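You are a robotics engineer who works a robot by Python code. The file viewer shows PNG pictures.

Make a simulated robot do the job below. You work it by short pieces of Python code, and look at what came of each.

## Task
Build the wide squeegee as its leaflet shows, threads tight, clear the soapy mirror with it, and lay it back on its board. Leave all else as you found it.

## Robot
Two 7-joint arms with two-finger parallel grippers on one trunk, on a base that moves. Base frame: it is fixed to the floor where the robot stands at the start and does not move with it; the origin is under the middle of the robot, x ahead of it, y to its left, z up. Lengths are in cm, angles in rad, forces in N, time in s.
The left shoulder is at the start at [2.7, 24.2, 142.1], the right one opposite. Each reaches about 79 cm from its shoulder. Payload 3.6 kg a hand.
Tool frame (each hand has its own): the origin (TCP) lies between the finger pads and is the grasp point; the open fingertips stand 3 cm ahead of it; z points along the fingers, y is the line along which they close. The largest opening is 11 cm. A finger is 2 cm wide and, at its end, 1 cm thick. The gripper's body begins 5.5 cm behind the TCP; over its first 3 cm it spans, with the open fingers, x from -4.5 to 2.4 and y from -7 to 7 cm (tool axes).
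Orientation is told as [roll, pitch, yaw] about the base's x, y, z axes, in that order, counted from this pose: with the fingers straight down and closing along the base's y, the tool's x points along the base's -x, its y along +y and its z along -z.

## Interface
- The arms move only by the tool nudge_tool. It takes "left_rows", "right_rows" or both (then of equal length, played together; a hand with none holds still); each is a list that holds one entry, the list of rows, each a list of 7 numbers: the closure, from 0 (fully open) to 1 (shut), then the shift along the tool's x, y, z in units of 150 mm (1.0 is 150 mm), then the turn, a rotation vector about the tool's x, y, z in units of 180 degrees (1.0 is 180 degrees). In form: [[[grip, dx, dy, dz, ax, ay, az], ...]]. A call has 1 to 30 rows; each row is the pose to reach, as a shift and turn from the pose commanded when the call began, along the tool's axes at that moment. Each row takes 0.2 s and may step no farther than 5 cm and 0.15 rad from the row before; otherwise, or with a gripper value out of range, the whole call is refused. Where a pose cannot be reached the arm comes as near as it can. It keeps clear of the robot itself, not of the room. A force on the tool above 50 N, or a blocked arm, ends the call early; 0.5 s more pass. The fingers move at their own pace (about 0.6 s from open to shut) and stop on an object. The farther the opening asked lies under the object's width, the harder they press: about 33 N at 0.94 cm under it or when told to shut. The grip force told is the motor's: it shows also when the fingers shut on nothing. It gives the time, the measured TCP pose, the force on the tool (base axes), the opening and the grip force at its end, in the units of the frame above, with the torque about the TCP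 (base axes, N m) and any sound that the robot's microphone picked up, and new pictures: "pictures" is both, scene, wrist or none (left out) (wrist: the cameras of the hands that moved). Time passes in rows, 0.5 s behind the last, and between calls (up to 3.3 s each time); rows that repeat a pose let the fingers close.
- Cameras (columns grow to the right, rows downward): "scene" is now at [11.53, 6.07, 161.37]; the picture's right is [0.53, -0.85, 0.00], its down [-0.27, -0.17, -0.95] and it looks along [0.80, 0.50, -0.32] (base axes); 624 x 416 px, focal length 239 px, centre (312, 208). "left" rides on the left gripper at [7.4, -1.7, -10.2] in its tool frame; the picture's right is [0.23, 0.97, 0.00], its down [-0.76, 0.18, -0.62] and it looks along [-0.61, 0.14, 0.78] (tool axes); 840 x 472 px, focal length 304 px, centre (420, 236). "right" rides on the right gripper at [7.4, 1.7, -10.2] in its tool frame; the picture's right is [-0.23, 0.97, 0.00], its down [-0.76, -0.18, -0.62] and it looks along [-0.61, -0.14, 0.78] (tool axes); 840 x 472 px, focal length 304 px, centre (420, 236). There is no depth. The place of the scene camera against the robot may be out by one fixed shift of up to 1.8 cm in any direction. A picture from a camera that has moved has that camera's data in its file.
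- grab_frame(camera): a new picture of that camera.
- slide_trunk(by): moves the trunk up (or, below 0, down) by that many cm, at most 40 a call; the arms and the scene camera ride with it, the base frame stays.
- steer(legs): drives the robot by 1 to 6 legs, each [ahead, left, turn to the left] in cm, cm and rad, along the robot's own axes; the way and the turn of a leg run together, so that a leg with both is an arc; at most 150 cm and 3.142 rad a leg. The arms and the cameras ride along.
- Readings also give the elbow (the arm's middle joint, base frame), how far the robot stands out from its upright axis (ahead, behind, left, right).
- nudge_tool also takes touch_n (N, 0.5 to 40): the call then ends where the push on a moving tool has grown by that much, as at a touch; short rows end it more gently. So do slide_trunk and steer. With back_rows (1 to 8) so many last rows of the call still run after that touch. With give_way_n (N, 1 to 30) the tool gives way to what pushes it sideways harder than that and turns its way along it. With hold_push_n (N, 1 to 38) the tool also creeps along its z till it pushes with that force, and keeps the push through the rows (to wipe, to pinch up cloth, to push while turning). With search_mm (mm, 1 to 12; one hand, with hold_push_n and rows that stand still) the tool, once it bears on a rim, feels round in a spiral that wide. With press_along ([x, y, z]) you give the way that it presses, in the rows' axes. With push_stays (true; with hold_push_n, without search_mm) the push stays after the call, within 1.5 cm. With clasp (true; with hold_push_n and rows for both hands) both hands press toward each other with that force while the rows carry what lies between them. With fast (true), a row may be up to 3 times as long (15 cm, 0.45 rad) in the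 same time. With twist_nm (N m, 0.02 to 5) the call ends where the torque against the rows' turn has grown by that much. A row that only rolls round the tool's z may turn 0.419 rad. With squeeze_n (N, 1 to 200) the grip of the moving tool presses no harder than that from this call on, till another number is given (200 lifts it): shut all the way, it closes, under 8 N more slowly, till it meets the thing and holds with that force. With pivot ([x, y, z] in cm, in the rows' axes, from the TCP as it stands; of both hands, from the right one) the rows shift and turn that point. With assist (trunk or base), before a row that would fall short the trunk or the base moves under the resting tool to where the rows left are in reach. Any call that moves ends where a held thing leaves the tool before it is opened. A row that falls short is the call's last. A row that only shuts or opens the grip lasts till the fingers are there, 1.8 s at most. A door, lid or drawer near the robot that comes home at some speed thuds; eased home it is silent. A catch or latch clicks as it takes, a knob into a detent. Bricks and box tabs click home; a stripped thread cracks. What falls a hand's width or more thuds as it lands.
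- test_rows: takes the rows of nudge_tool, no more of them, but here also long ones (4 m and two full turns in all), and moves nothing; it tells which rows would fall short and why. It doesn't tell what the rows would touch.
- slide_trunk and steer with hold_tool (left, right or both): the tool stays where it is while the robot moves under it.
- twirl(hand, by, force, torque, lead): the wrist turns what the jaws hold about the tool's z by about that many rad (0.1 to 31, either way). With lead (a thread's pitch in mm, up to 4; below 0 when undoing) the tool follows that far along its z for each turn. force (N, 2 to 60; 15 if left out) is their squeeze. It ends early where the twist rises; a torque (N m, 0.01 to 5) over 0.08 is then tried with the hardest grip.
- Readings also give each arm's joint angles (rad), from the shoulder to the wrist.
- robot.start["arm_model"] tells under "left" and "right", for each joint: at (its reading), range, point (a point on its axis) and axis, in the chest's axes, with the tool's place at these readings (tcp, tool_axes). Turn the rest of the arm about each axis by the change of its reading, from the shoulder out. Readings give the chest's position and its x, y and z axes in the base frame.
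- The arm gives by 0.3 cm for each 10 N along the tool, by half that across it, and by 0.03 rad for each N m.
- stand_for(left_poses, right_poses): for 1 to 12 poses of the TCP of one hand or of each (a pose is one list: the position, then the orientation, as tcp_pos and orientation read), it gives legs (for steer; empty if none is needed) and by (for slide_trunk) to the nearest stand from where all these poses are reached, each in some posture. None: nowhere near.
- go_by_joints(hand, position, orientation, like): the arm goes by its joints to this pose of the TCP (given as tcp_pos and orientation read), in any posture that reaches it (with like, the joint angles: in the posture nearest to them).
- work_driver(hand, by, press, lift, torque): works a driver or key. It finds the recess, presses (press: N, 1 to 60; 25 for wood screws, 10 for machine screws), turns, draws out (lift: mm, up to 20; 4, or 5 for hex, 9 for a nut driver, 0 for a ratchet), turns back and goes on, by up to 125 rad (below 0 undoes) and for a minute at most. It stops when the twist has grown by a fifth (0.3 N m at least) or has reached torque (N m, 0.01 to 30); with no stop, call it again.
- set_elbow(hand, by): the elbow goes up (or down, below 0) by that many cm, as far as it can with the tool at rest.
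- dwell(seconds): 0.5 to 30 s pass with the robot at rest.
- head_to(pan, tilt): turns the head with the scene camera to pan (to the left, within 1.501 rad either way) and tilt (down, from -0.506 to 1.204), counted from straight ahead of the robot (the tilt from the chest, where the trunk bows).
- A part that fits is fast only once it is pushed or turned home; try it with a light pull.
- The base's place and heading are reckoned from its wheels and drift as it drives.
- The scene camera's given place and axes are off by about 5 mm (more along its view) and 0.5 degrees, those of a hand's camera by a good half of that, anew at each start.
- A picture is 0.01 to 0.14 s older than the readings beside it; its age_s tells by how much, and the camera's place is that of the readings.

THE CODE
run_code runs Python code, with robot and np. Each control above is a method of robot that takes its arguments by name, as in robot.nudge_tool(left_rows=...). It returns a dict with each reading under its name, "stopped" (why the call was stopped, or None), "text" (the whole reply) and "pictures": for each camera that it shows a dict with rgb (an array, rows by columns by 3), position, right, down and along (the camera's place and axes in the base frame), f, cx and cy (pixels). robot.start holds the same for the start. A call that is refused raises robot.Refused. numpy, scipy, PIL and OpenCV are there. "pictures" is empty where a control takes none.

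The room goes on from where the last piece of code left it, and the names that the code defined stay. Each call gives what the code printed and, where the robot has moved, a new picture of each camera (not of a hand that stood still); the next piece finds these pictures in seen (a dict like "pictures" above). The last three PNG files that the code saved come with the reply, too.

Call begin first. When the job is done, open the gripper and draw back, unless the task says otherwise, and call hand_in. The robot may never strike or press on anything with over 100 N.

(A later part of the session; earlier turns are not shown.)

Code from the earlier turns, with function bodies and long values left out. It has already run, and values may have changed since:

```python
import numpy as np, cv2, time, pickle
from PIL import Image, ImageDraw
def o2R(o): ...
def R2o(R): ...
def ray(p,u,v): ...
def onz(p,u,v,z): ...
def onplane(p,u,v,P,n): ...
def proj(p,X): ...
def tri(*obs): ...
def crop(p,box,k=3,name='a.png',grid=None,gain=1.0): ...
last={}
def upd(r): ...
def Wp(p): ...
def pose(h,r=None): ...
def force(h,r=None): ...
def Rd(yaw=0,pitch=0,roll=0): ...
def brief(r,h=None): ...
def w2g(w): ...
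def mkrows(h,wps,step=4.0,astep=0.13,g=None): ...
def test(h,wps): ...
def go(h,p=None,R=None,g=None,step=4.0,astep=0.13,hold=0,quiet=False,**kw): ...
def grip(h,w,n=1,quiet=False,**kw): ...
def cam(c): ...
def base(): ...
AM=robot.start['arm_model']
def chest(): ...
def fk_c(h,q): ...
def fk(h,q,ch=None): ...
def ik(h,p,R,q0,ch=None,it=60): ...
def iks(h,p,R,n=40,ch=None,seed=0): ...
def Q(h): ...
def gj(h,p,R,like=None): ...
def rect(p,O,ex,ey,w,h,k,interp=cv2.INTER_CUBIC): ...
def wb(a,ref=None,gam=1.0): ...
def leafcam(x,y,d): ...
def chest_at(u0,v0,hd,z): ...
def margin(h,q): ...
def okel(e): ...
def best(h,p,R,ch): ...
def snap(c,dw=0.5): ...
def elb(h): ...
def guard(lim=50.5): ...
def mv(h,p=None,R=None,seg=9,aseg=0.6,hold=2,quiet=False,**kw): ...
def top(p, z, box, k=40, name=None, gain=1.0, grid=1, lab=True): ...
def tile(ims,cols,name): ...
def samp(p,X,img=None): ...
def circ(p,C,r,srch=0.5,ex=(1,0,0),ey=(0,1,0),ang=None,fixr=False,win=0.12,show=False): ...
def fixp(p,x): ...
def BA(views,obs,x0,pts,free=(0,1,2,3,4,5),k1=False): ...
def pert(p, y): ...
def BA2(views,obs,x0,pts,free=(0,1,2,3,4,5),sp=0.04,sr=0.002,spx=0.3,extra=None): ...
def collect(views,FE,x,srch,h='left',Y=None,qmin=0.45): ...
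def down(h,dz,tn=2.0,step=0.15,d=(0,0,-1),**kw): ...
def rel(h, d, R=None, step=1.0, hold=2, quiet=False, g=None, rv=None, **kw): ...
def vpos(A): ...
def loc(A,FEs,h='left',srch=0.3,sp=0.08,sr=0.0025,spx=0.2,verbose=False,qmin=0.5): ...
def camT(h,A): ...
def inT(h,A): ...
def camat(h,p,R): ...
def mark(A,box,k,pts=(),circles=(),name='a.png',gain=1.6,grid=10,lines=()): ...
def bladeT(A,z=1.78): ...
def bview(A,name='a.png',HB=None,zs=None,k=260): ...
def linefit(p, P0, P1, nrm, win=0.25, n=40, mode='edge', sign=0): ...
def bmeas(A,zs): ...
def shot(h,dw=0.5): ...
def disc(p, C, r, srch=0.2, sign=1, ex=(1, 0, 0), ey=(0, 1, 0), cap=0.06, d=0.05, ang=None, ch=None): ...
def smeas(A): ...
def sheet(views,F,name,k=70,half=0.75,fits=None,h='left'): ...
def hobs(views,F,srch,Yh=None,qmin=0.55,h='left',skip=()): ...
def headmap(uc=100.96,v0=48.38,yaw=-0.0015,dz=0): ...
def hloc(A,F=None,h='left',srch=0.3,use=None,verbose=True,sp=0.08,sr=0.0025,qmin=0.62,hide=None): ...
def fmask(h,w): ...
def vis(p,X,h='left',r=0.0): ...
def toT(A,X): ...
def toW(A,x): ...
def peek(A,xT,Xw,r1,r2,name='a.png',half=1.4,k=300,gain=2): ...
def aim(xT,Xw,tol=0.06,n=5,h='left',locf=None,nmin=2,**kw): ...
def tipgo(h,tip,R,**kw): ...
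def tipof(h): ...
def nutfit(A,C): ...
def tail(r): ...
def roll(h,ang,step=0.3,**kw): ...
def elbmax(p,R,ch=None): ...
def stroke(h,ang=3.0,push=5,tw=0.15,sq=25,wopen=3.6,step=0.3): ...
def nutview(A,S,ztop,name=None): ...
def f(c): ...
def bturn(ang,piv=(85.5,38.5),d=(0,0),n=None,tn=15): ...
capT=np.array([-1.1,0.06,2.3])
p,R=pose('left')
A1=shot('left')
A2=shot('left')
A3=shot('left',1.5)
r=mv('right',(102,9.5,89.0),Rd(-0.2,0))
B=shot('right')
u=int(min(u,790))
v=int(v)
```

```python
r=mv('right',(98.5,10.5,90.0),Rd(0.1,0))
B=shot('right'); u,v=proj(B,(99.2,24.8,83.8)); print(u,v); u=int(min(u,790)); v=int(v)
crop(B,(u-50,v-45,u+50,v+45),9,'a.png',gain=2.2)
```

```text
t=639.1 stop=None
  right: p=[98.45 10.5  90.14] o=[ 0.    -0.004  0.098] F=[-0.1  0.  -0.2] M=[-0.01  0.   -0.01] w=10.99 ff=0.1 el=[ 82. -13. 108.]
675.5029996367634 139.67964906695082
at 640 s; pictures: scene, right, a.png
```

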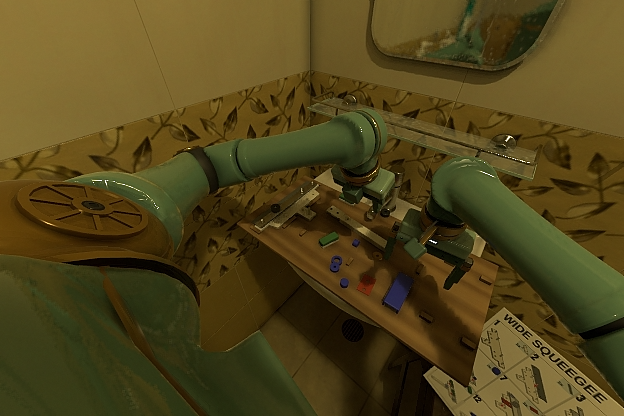

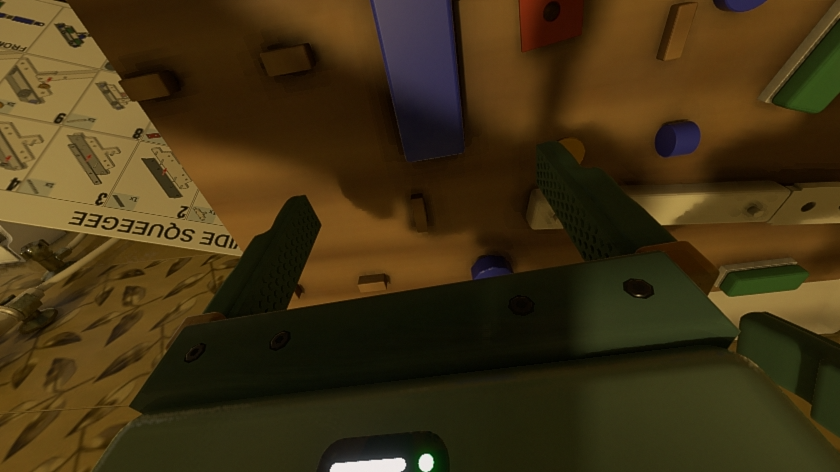

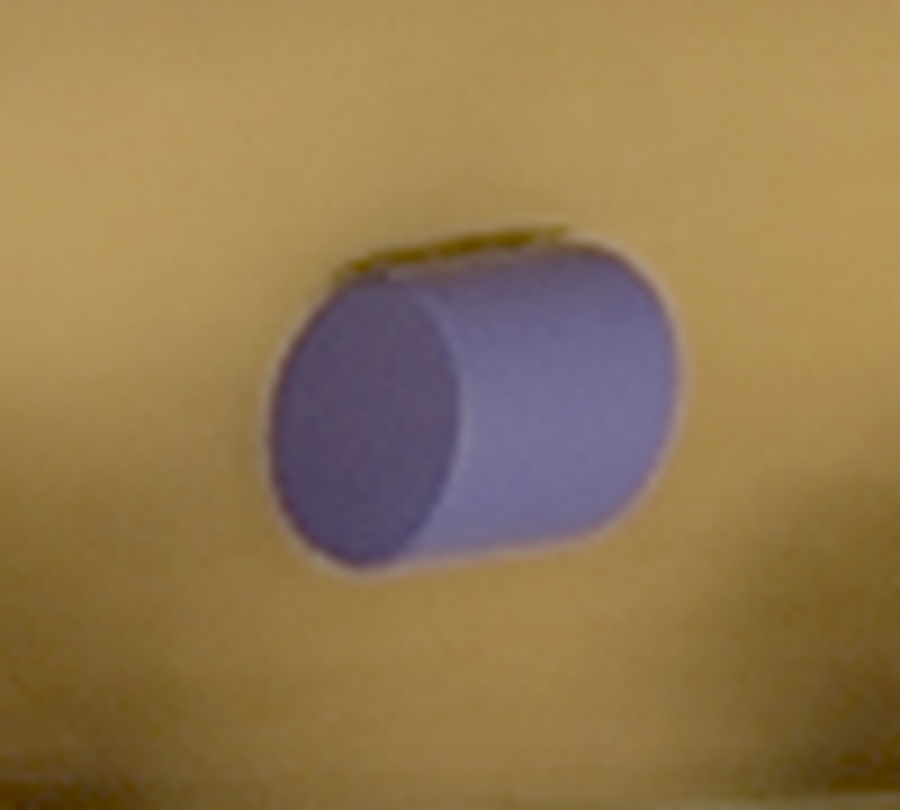

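```python
r=mv('right',(92.8,1.35,90.0),Rd(0.01,0))
print(np.array(AM['left']['range']).round(2).tolist())
r=grip('left',6,n=2,quiet=True)
r=mv('left',(99.2,26.5,89.5),Rd(-np.pi,0.0))
print(Q('left'))
A=shot('left'); 
C=np.array([99.2,24.85,83.8])
mark(A,(330,110,490,230),7,circles=[(C+np.array([0,s*0.55,0]),0.9,c,np.array([1.,0,0]),np.array([0,0,1.])) for s,c in((1,'red'),(-1,'yellow'))],gain=2.0)
print(proj(A,C))
```

```text
t=641.6 stop=None
  right: p=[92.57  1.33 89.93] o=[0.007 0.003 0.013] F=[ 0.1 -0.1 -0.5] M=[-0.01  0.01  0.02] w=10.99 ff=0.1 el=[ 82. -25. 106.]
[[-1.15, 2.97], [-0.4, 2.57], [-2.57, 2.57], [0.03, 2.51], [-2.86, 2.86], [-2.86, 2.86], [-3.0, 3.0]]
t=643.7 stop=None
  left: p=[99.05 26.49 89.66] o=[-0.004 -0.002 -3.136] F=[-0.1  0.1 -0.1] M=[ 0.01 -0.    0.  ] w=5.96 ff=0.0 el=[ 80.  48. 104.]
[ 1.051  0.932 -0.909  1.883  1.991 -2.196 -1.424]
[452.539 161.81 ]
at 644 s; pictures: scene, right, left, a.png
```

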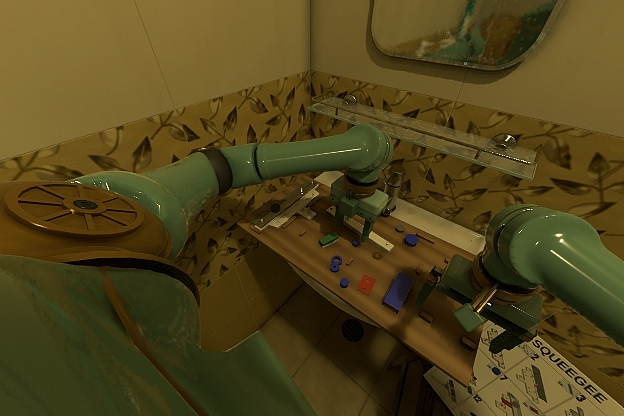

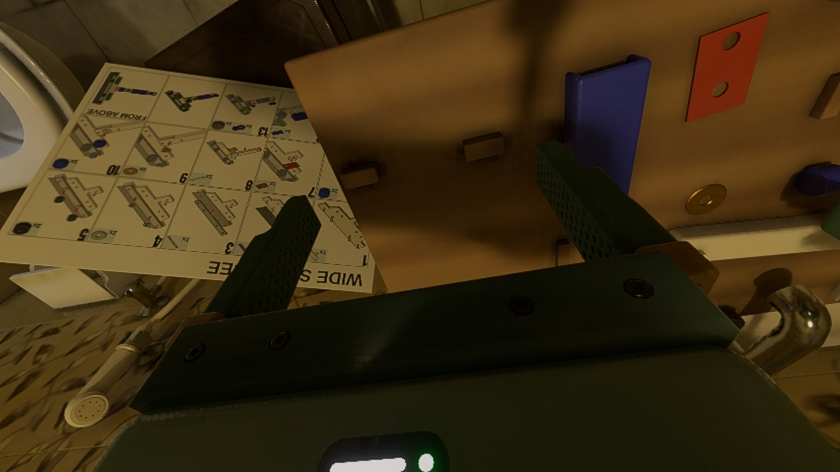

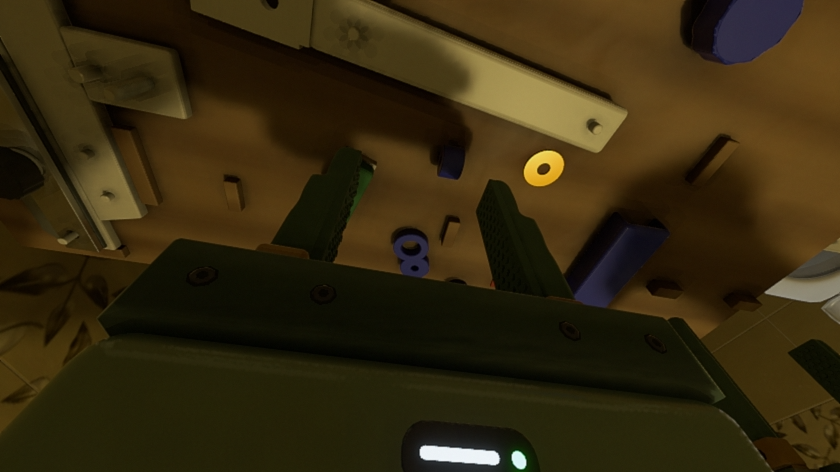

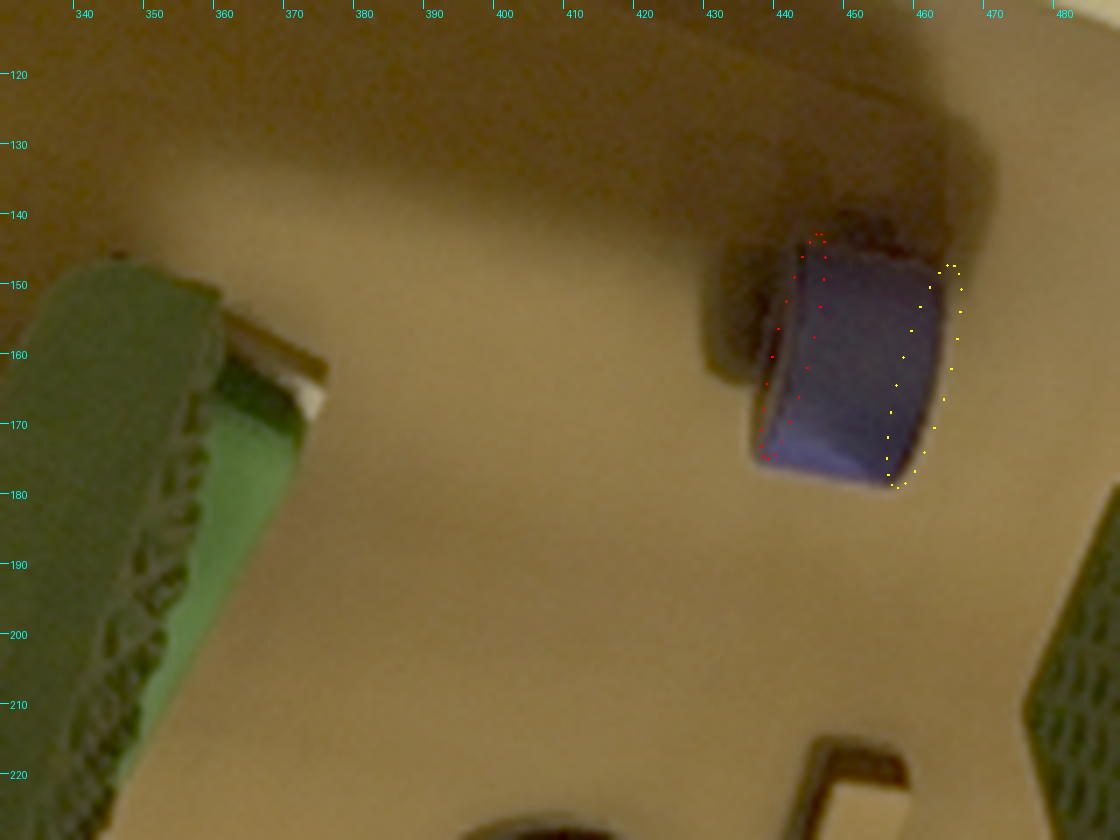

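```python
r=grip('left',3.6,n=2,quiet=True)
r=mv('left',(99.25,25.9,88.3),Rd(-np.pi,0.0))
r=mv('left',(99.25,25.95,87.0),Rd(-np.pi,0.0),step=0.4)
A1=shot('left')
r=rel('left',(0,1.6,0.7),step=0.2,hold=3)
A2=shot('left')
r=rel('left',(0,-0.8,2.5),step=1,quiet=True)
A3=shot('left')
tile([crop(a,(360,120,490,250),3.5,None,gain=2.3) for a in(A1,A2,A3)],3,'a.png')
```

```text
t=646.3 stop=None
  left: p=[99.14 25.96 88.24] o=[ 0.003  0.001 -3.137] F=[-0.7 -0.3 -0.5] M=[0. 0. 0.] w=3.59 ff=0.0 el=[ 80.  47. 103.]
t=647.6 stop=None
  left: p=[99.32 25.98 87.07] o=[0.003 0.002 3.137] F=[-0.2 -0.9  0.6] M=[0.01 0.03 0.  ] w=3.59 ff=0.1 el=[ 80.  47. 103.]
t=650.6 stop=None
  left: p=[99.41 27.64 87.7 ] o=[0.003 0.002 3.137] F=[-0.1 -0.1 -1. ] M=[ 0.01 -0.01 -0.02] w=3.59 ff=0.0 el=[ 79.  48. 103.]
at 653 s; pictures: scene, left, a.png
```

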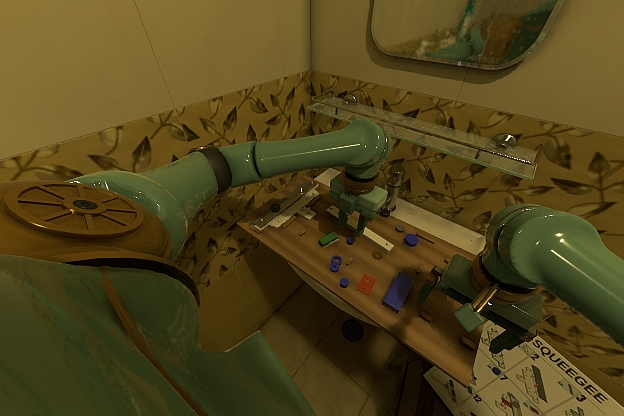

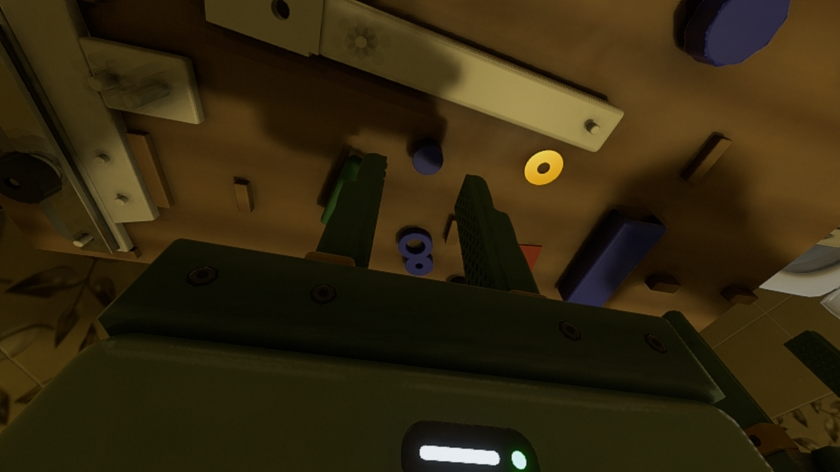

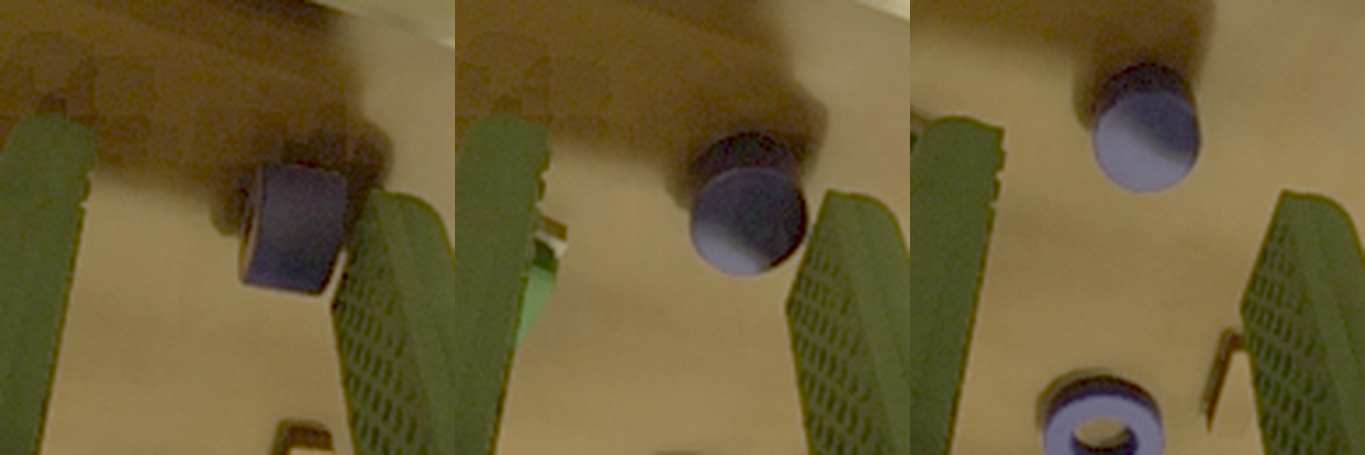

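```python
r=mv('left',(102,21,94),Rd(-np.pi,0.45))
r=mv('right',(92.8,1.35,87.5),Rd(0.01,0))
r=down('right',1.3,tn=3.5,step=0.25)
r=grip('right',8.0,n=6,squeeze_n=30)
B0=pose('right')
r=bturn(-0.08,piv=(85.5,42))
A=shot('left'); Image.fromarray(A['rgb']).save('a.png')
```

```text
t=654.3 stop=None
  left: p=[101.84  21.11  94.01] o=[-0.005  0.45   3.139] F=[ 0.1 -0.  -0.4] M=[ 0.03 -0.06  0.  ] w=3.59 ff=0.0 el=[ 81.  45. 103.]
t=654.9 stop=None
  right: p=[92.88  1.15 87.57] o=[-0.002 -0.002  0.013] F=[ 0.7  0.7 -0.2] M=[ 0.01 -0.01 -0.03] w=10.99 ff=0.0 el=[ 81. -25. 104.]
t=656.6 stop=None
  right: p=[92.99  1.35 86.28] o=[ 0.003 -0.001  0.011] F=[0.2 0.  0.2] M=[0.01 0.01 0.  ] w=10.99 ff=0.1 el=[ 81. -25. 103.]
t=658.2 stop=None
  right: p=[93.05  1.31 86.26] o=[-0.001  0.001  0.006] F=[ 0.1 -0.3  0.1] M=[0.01 0.02 0.02] w=9.57 ff=33.2 el=[ 81. -25. 103.]
t=660.7 stop=None
  right: p=[89.7   0.88 86.36] o=[ 0.    -0.005 -0.065] F=[2.3 3.2 3.6] M=[ 0.52 -0.21  0.37] w=9.57 ff=32.9 el=[ 81. -27. 103.]
at 661 s; pictures: scene, right, left, a.png
```

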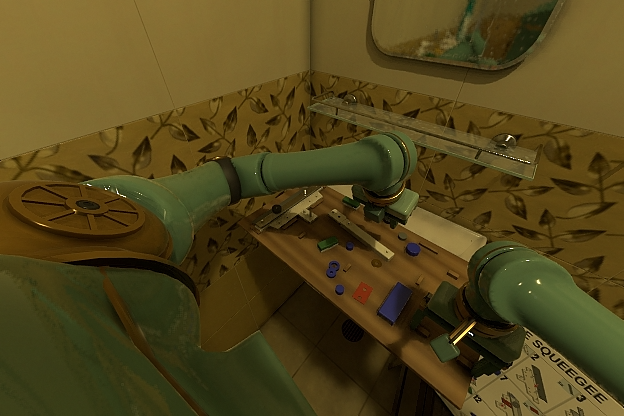

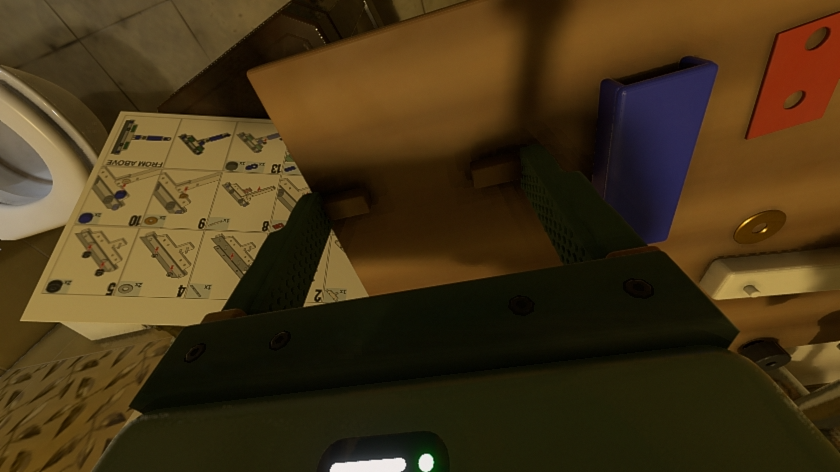

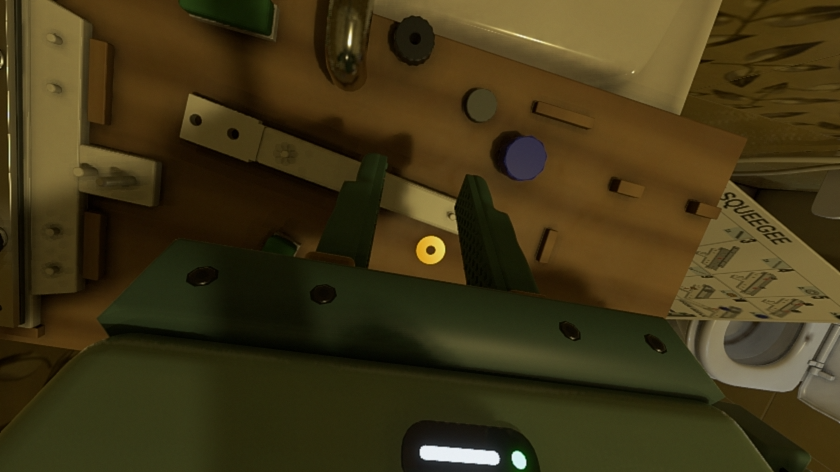

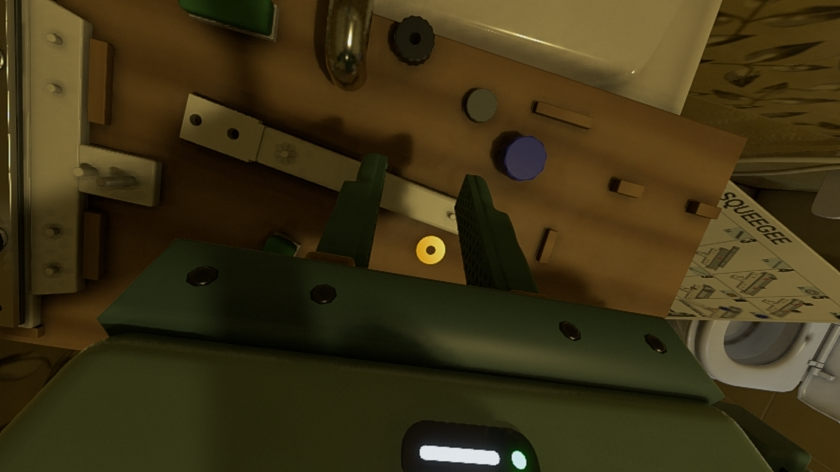

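```python
r=bturn(-0.05,piv=(85.5,42))
r=upd(robot.dwell(seconds=1)); brief(r,'right')
A1=shot('left')
r=mv('left',(107,20.5,90),Rd(-np.pi,0.45))
A2=shot('left')
tile([top(a,84.32,(106,115,15,28),45,None,1.8) for a in(A1,A2)],2,'a.png')
```

```text
t=663.1 stop=None
  right: p=[87.64  0.72 86.34] o=[ 0.001 -0.009 -0.112] F=[3.3 4.2 1.5] M=[-0.4   0.01  0.12] w=9.57 ff=32.9 el=[ 80. -27. 103.]
t=664.1 stop=None
  right: p=[87.61  0.72 86.34] o=[ 0.001 -0.009 -0.112] F=[2.7 2.8 1.3] M=[-0.02 -0.02  0.24] w=9.57 ff=33.4 el=[ 80. -27. 103.]
t=665.9 stop=None
  left: p=[106.99  20.45  90.08] o=[-0.005  0.448  3.137] F=[ 0.6  0.5 -0.5] M=[-0.01  0.01 -0.01] w=3.59 ff=0.1 el=[ 82.  43. 101.]
at 666 s; pictures: scene, right, left, a.png
```

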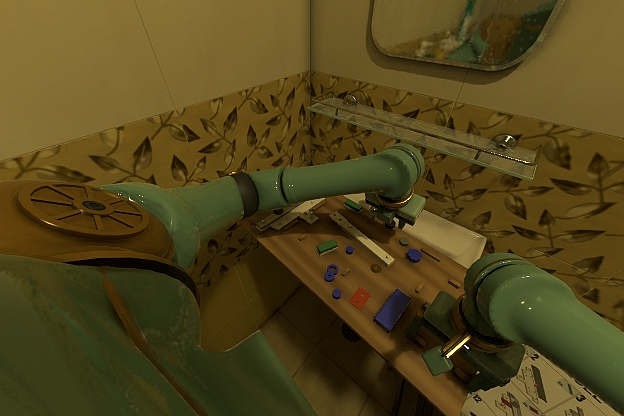

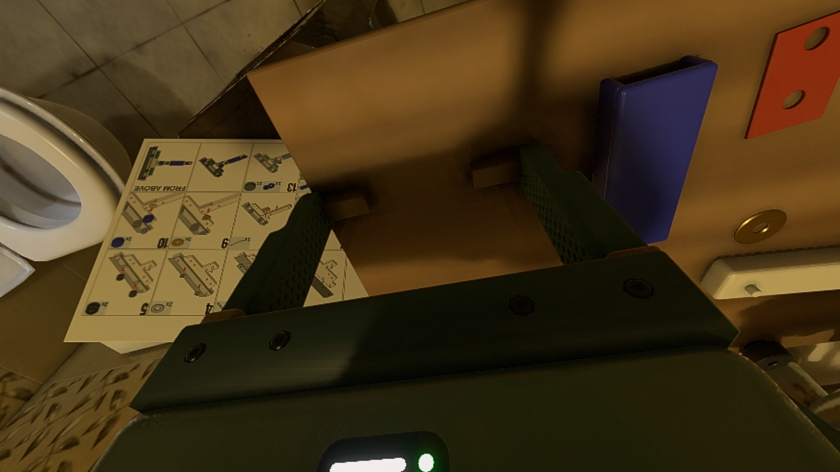

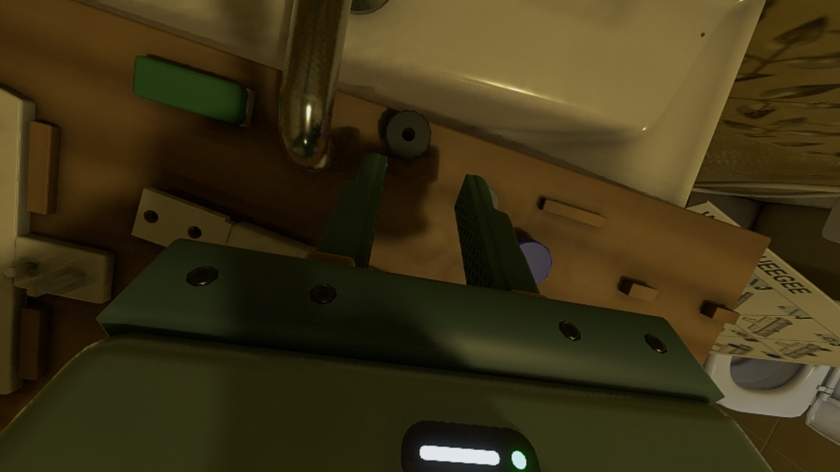

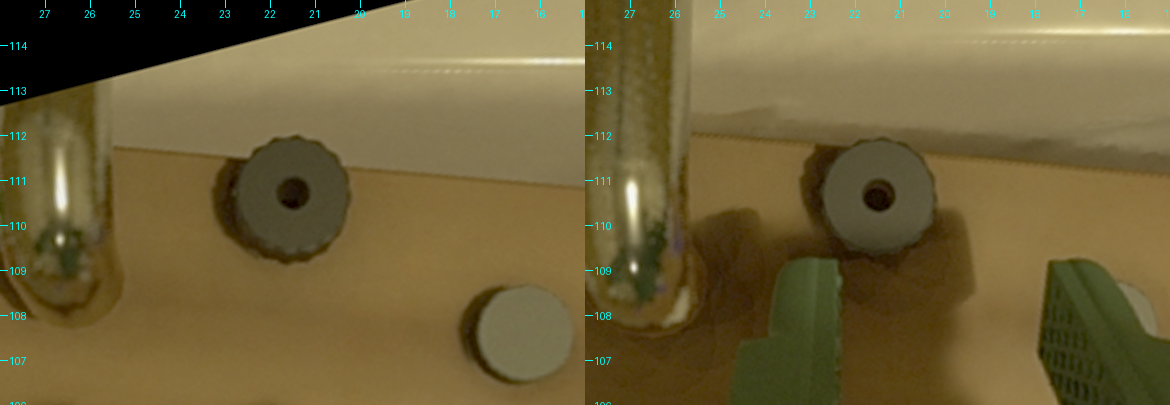

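```python
r=bturn(-0.03,piv=(85.5,42))
A=shot('left'); N=nutfit(A,(110.0,20.7,84.32))['C']; print(N)
R=Rd(-np.pi,0.35)
r=mv('left',(N[0]-0.92-0.6,N[1]+0.06,88.2),R)
A=shot('left'); N=nutfit(A,N)['C']; print(N,toT(A,N))
top(A,84.32,(106,115,15,28),60,'a.png',1.8)
```

```text
t=667.7 stop=None
  right: p=[86.44  0.69 86.27] o=[-0.001 -0.006 -0.142] F=[ 1.3  3.6 -0.9] M=[ 0.13 -0.09  0.24] w=9.57 ff=33.8 el=[ 80. -28. 104.]
[110.015  20.9    84.32 ]
t=669.1 stop=None
  left: p=[108.52  20.9   88.05] o=[ 0.008  0.353 -3.141] F=[ 0.2 -0.2  0.1] M=[ 0.01 -0.    0.03] w=3.59 ff=0.0 el=[ 82.  42. 101.]
[110.045  20.965  84.32 ] [ 0.141 -0.086  4.037]
at 670 s; pictures: scene, right, left, a.png
```

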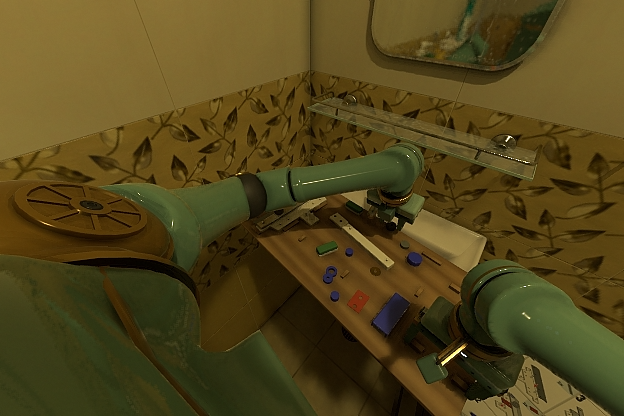

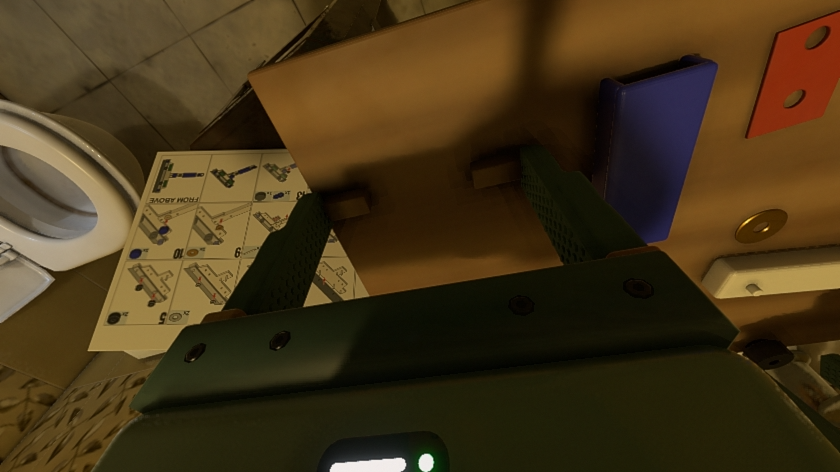

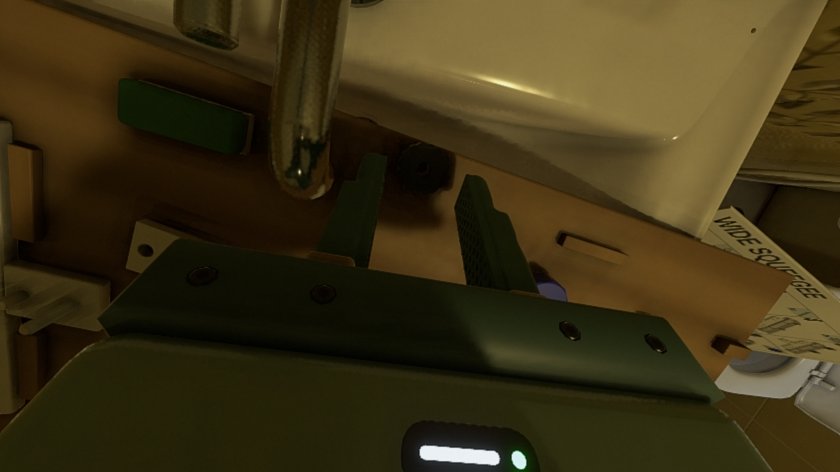

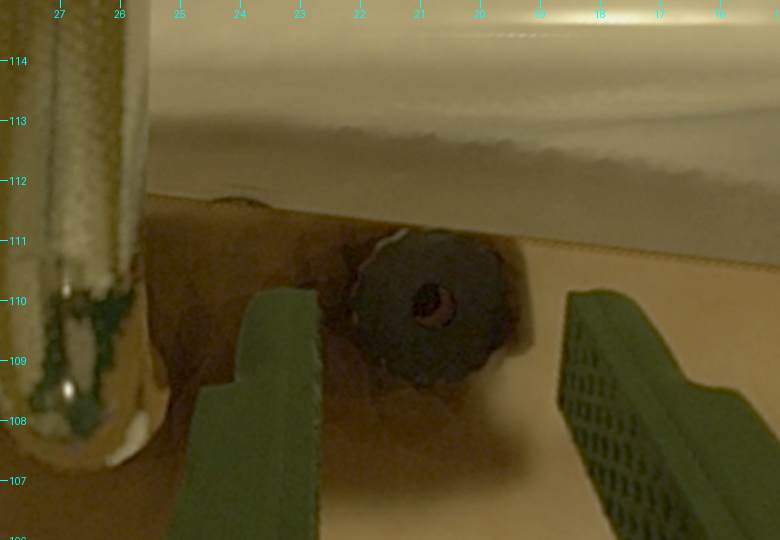

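```python
r=mv('left',(108.9,20.88,87.2),R,step=0.5,touch_n=5)
r=mv('left',(109.1,20.88,86.25),R,step=0.3,touch_n=5)
A1=shot('left')
r=grip('left',0,n=5,squeeze_n=15)
A2=shot('left')
if 2.1<last['left_gripper_width']<2.6:
    r=rel('left',(-0.8,-0.2,2.6),step=0.7)
A3=shot('left')
tile([crop(a,(340,120,500,260),2.8,None,gain=2.3) for a in(A1,A2,A3)],3,'a.png')
```

```text
t=670.5 stop=None
  left: p=[108.85  20.93  87.21] o=[ 0.     0.349 -3.132] F=[-0.1 -0.3 -0.1] M=[-0.   -0.01  0.  ] w=3.59 ff=0.0 el=[ 83.  41. 100.]
t=671.9 stop=None
  left: p=[109.11  20.95  86.2 ] o=[ 0.     0.345 -3.141] F=[-0.2  0.3  0.2] M=[-0.01 -0.01  0.01] w=3.59 ff=0.0 el=[ 82.  41. 100.]
t=674.4 stop=None
  left: p=[109.2   20.81  86.33] o=[-0.001  0.35   3.141] F=[ 0.5  0.5 -0.4] M=[-0.01 -0.04  0.01] w=2.29 ff=12.8 el=[ 83.  41. 100.]
t=676.2 stop=None
  left: p=[108.21  20.63  88.88] o=[-0.003  0.35   3.141] F=[ 0.2 -0.4 -0.2] M=[ 0.    0.01 -0.07] w=2.29 ff=12.7 el=[ 83.  42. 101.]
at 677 s; pictures: scene, left, a.png
```

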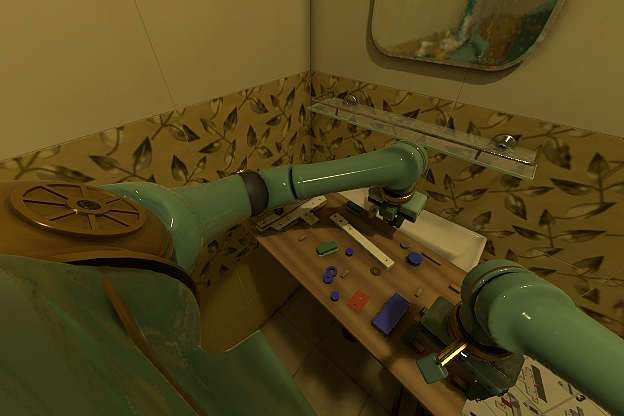

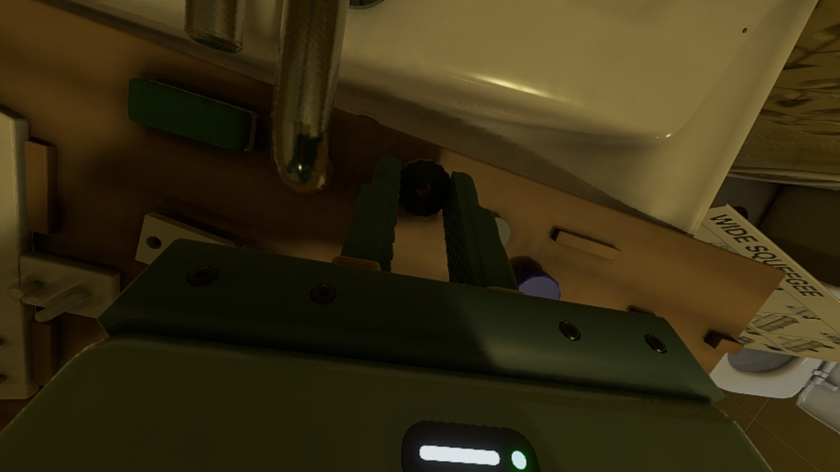

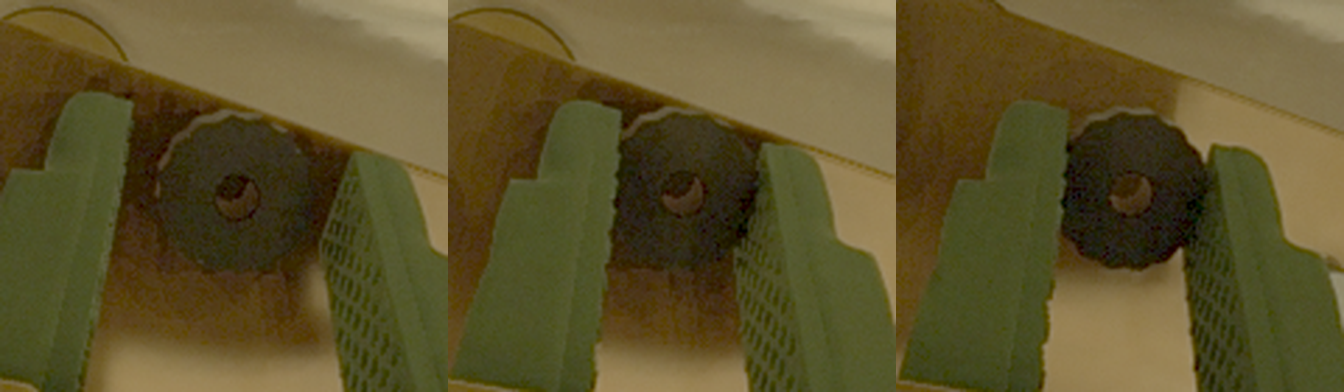

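```python
r=mv('left',(102,22,93),R)
r=bturn(0.155,piv=(85.5,42))
r=mv('left',(97,31,93.5),Rd(-np.pi,0.35))
print(elb('left'),Q('left'))
A=shot('left'); Image.fromarray(A['rgb']).save('a.png')
top(A,83.7,(84,116,14,56),26,'b.png',1.6,grid=2)
```

```text
t=677.8 stop=None
  left: p=[102.18  22.08  92.9 ] o=[-0.003  0.35   3.141] F=[-0.4  0.1  0. ] M=[-0.02  0.03  0.02] w=2.29 ff=12.9 el=[ 81.  46. 103.]
t=680.8 stop=stopped in row 12 (right hand): the force on the tool changed by as much as was asked; the commanded pose now lies on the row's line, as far along as the tool got
  right: p=[89.86  0.76 86.09] o=[-0.002 -0.004 -0.06 ] F=[2.9 0.3 3.1] M=[0.01 0.01 0.22] w=9.57 ff=33.4 el=[ 80. -27. 103.]
t=682.5 stop=None
  left: p=[96.99 30.86 93.67] o=[-0.004  0.348  3.139] F=[ 0.4 -0.3 -0.6] M=[ 0.01 -0.    0.01] w=2.29 ff=12.2 el=[ 73.  54. 108.]
[ 73.475  53.924 108.03 ] [ 0.84   1.232 -0.716  2.248  1.649 -1.868 -1.536]
at 683 s; pictures: scene, right, left, a.png, b.png
```

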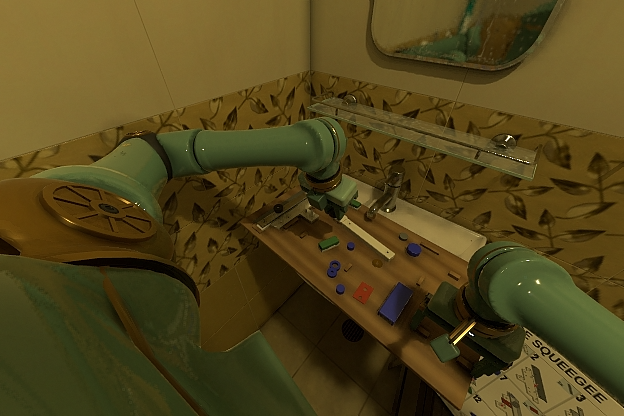

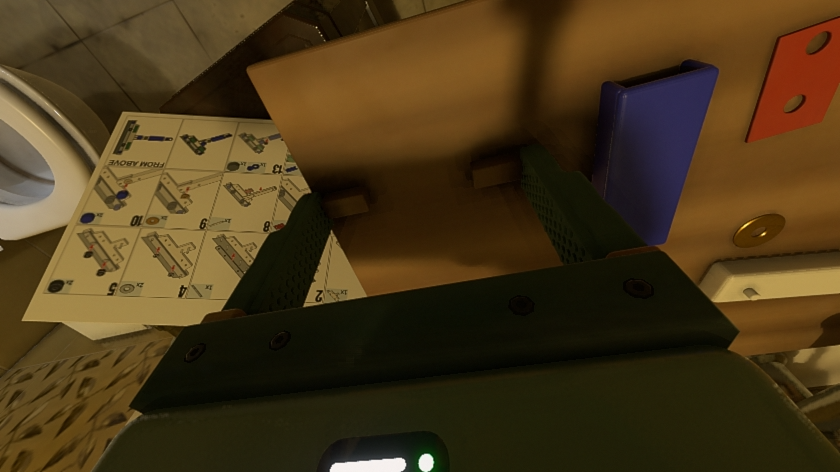

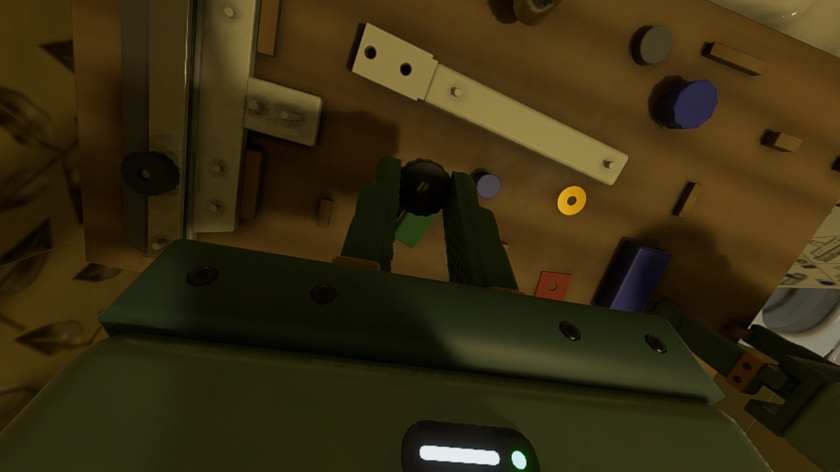

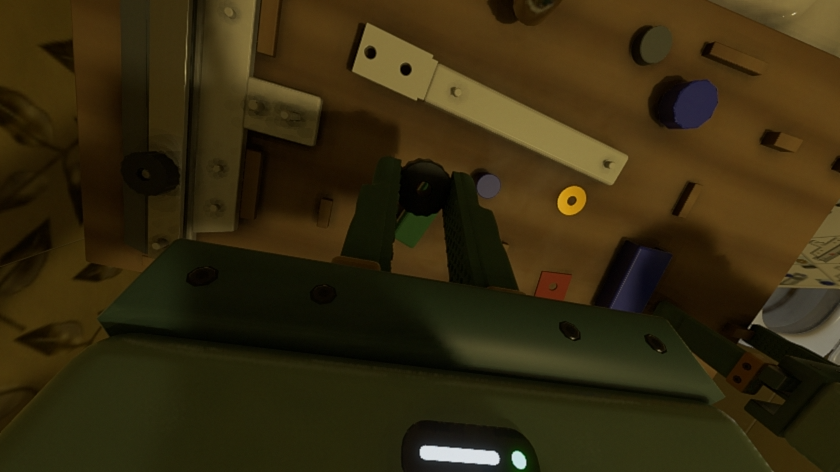

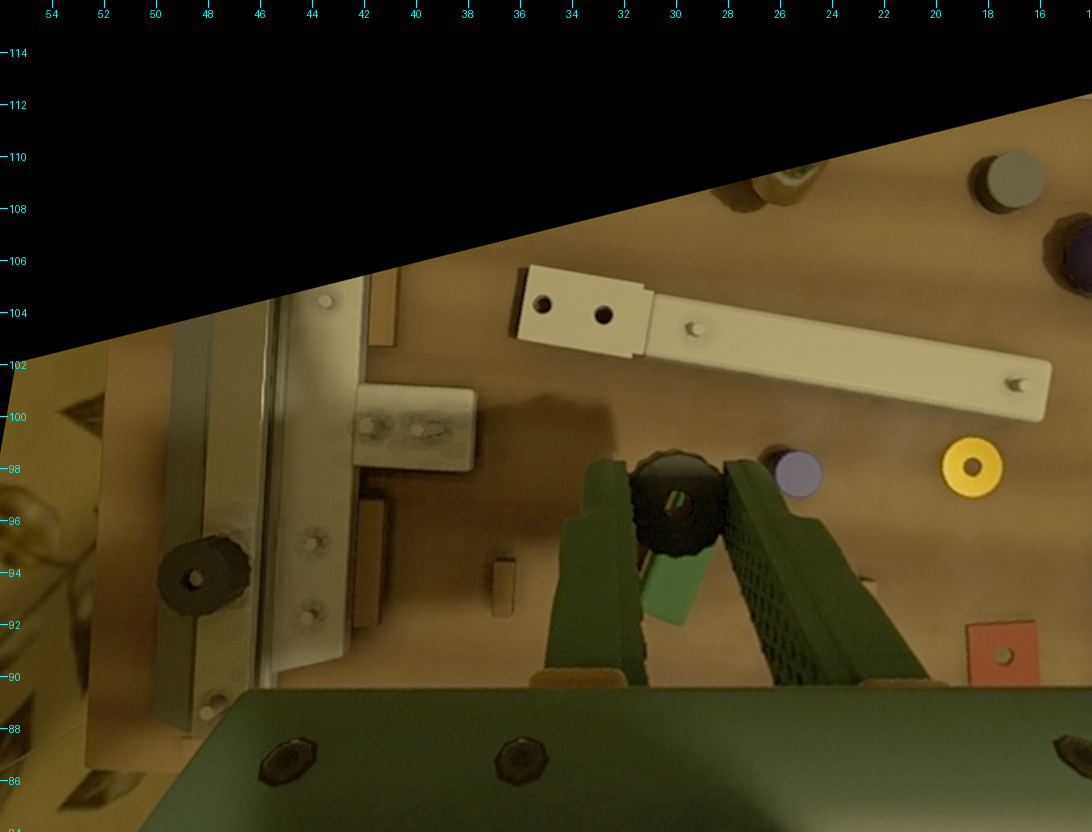

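```python
r=mv('left',(100,25,93.5),Rd(-np.pi,0.35))
r=upd(robot.dwell(seconds=1)); brief(r,'right')
r=bturn(0.02,piv=(85.5,42),n=6)
r=upd(robot.dwell(seconds=1)); brief(r,'right')
if not r['stopped']:
    r=bturn(0.02,piv=(85.5,42),n=6)
    r=upd(robot.dwell(seconds=1)); brief(r,'right')
```

```text
elbow [ 73.  54. 108.] -> [ 73.  50. 100.] 
t=685.5 stop=None
  left: p=[99.97 24.85 93.57] o=[-0.001  0.351 -3.14 ] F=[-0.7 -0.2  0.1] M=[-0.01 -0.02  0.  ] w=2.29 ff=12.4 el=[78. 46. 99.]
t=686.5 stop=None
  right: p=[89.63  0.83 86.23] o=[-0.002 -0.003 -0.064] F=[-0.4 -0.3 -0.2] M=[-0.01  0.    0.03] w=9.57 ff=32.4 el=[ 80. -27. 103.]
t=688.2 stop=None
  right: p=[90.45  0.81 86.31] o=[-0.002  0.    -0.047] F=[-2.2 -1.3  0.8] M=[-0.25  0.18  0.02] w=9.57 ff=33.2 el=[ 81. -26. 103.]
t=689.2 stop=None
  right: p=[90.45  0.81 86.31] o=[-0.002  0.    -0.047] F=[-1.9 -1.4  0.5] M=[-0.21  0.11  0.04] w=9.57 ff=32.4 el=[ 81. -26. 104.]
t=690.7 stop=None
  right: p=[91.22  0.95 86.21] o=[ 0.    -0.002 -0.027] F=[-3.  -3.9  0.3] M=[0.27 0.01 0.15] w=9.57 ff=33.1 el=[ 81. -26. 103.]
t=691.7 stop=None
  right: p=[91.25  0.95 86.21] o=[ 0.001 -0.001 -0.028] F=[-2.  -2.  -0.3] M=[-0.14  0.06 -0.01] w=9.57 ff=33.3 el=[ 81. -26. 103.]
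at 692 s; pictures: scene, right, left
```

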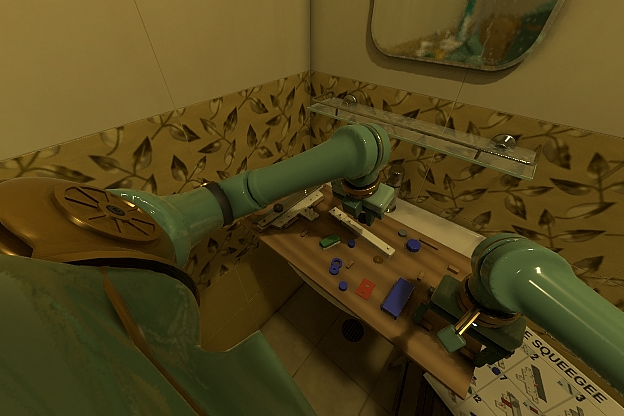

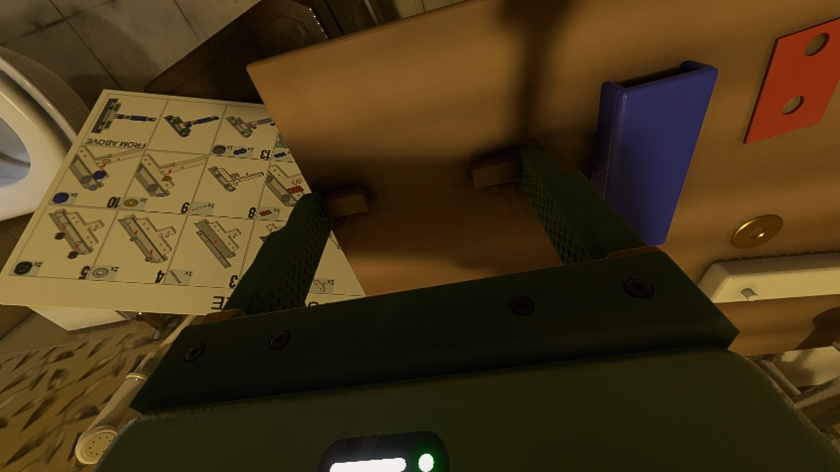

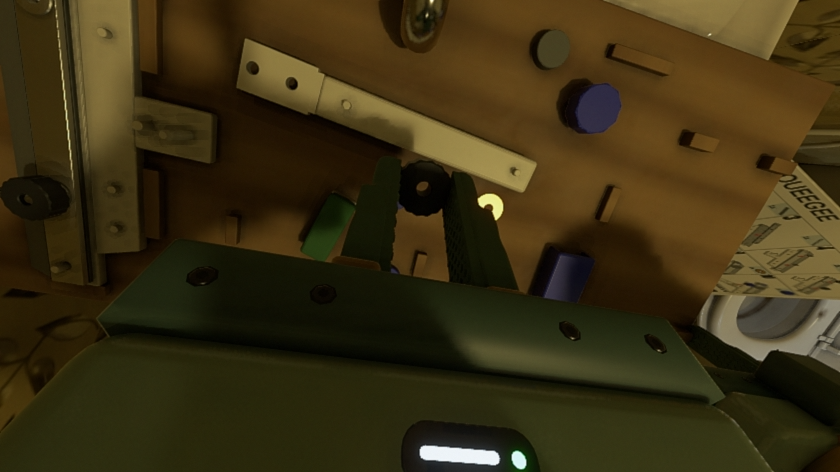

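```python
r=bturn(0.018,piv=(85.5,42),d=(0.7,0.35),n=8)
r=upd(robot.dwell(seconds=1)); brief(r,'right')
A=shot('left'); Image.fromarray(A['rgb']).save('a.png')
top(A,84.16,(86,116,-6,52),20,'b.png',1.6,grid=2)
```

```text
t=693.7 stop=None
  right: p=[92.65  1.45 86.19] o=[-0.002 -0.001 -0.002] F=[-2.3 -3.5  0.1] M=[0.02 0.12 0.  ] w=9.57 ff=32.6 el=[ 81. -25. 103.]
t=694.7 stop=None
  right: p=[92.65  1.45 86.19] o=[-0.002 -0.001 -0.002] F=[-2.9 -3.6 -1. ] M=[-0.03  0.04  0.09] w=9.57 ff=32.9 el=[ 81. -25. 103.]
at 695 s; pictures: scene, right, a.png, b.png
```

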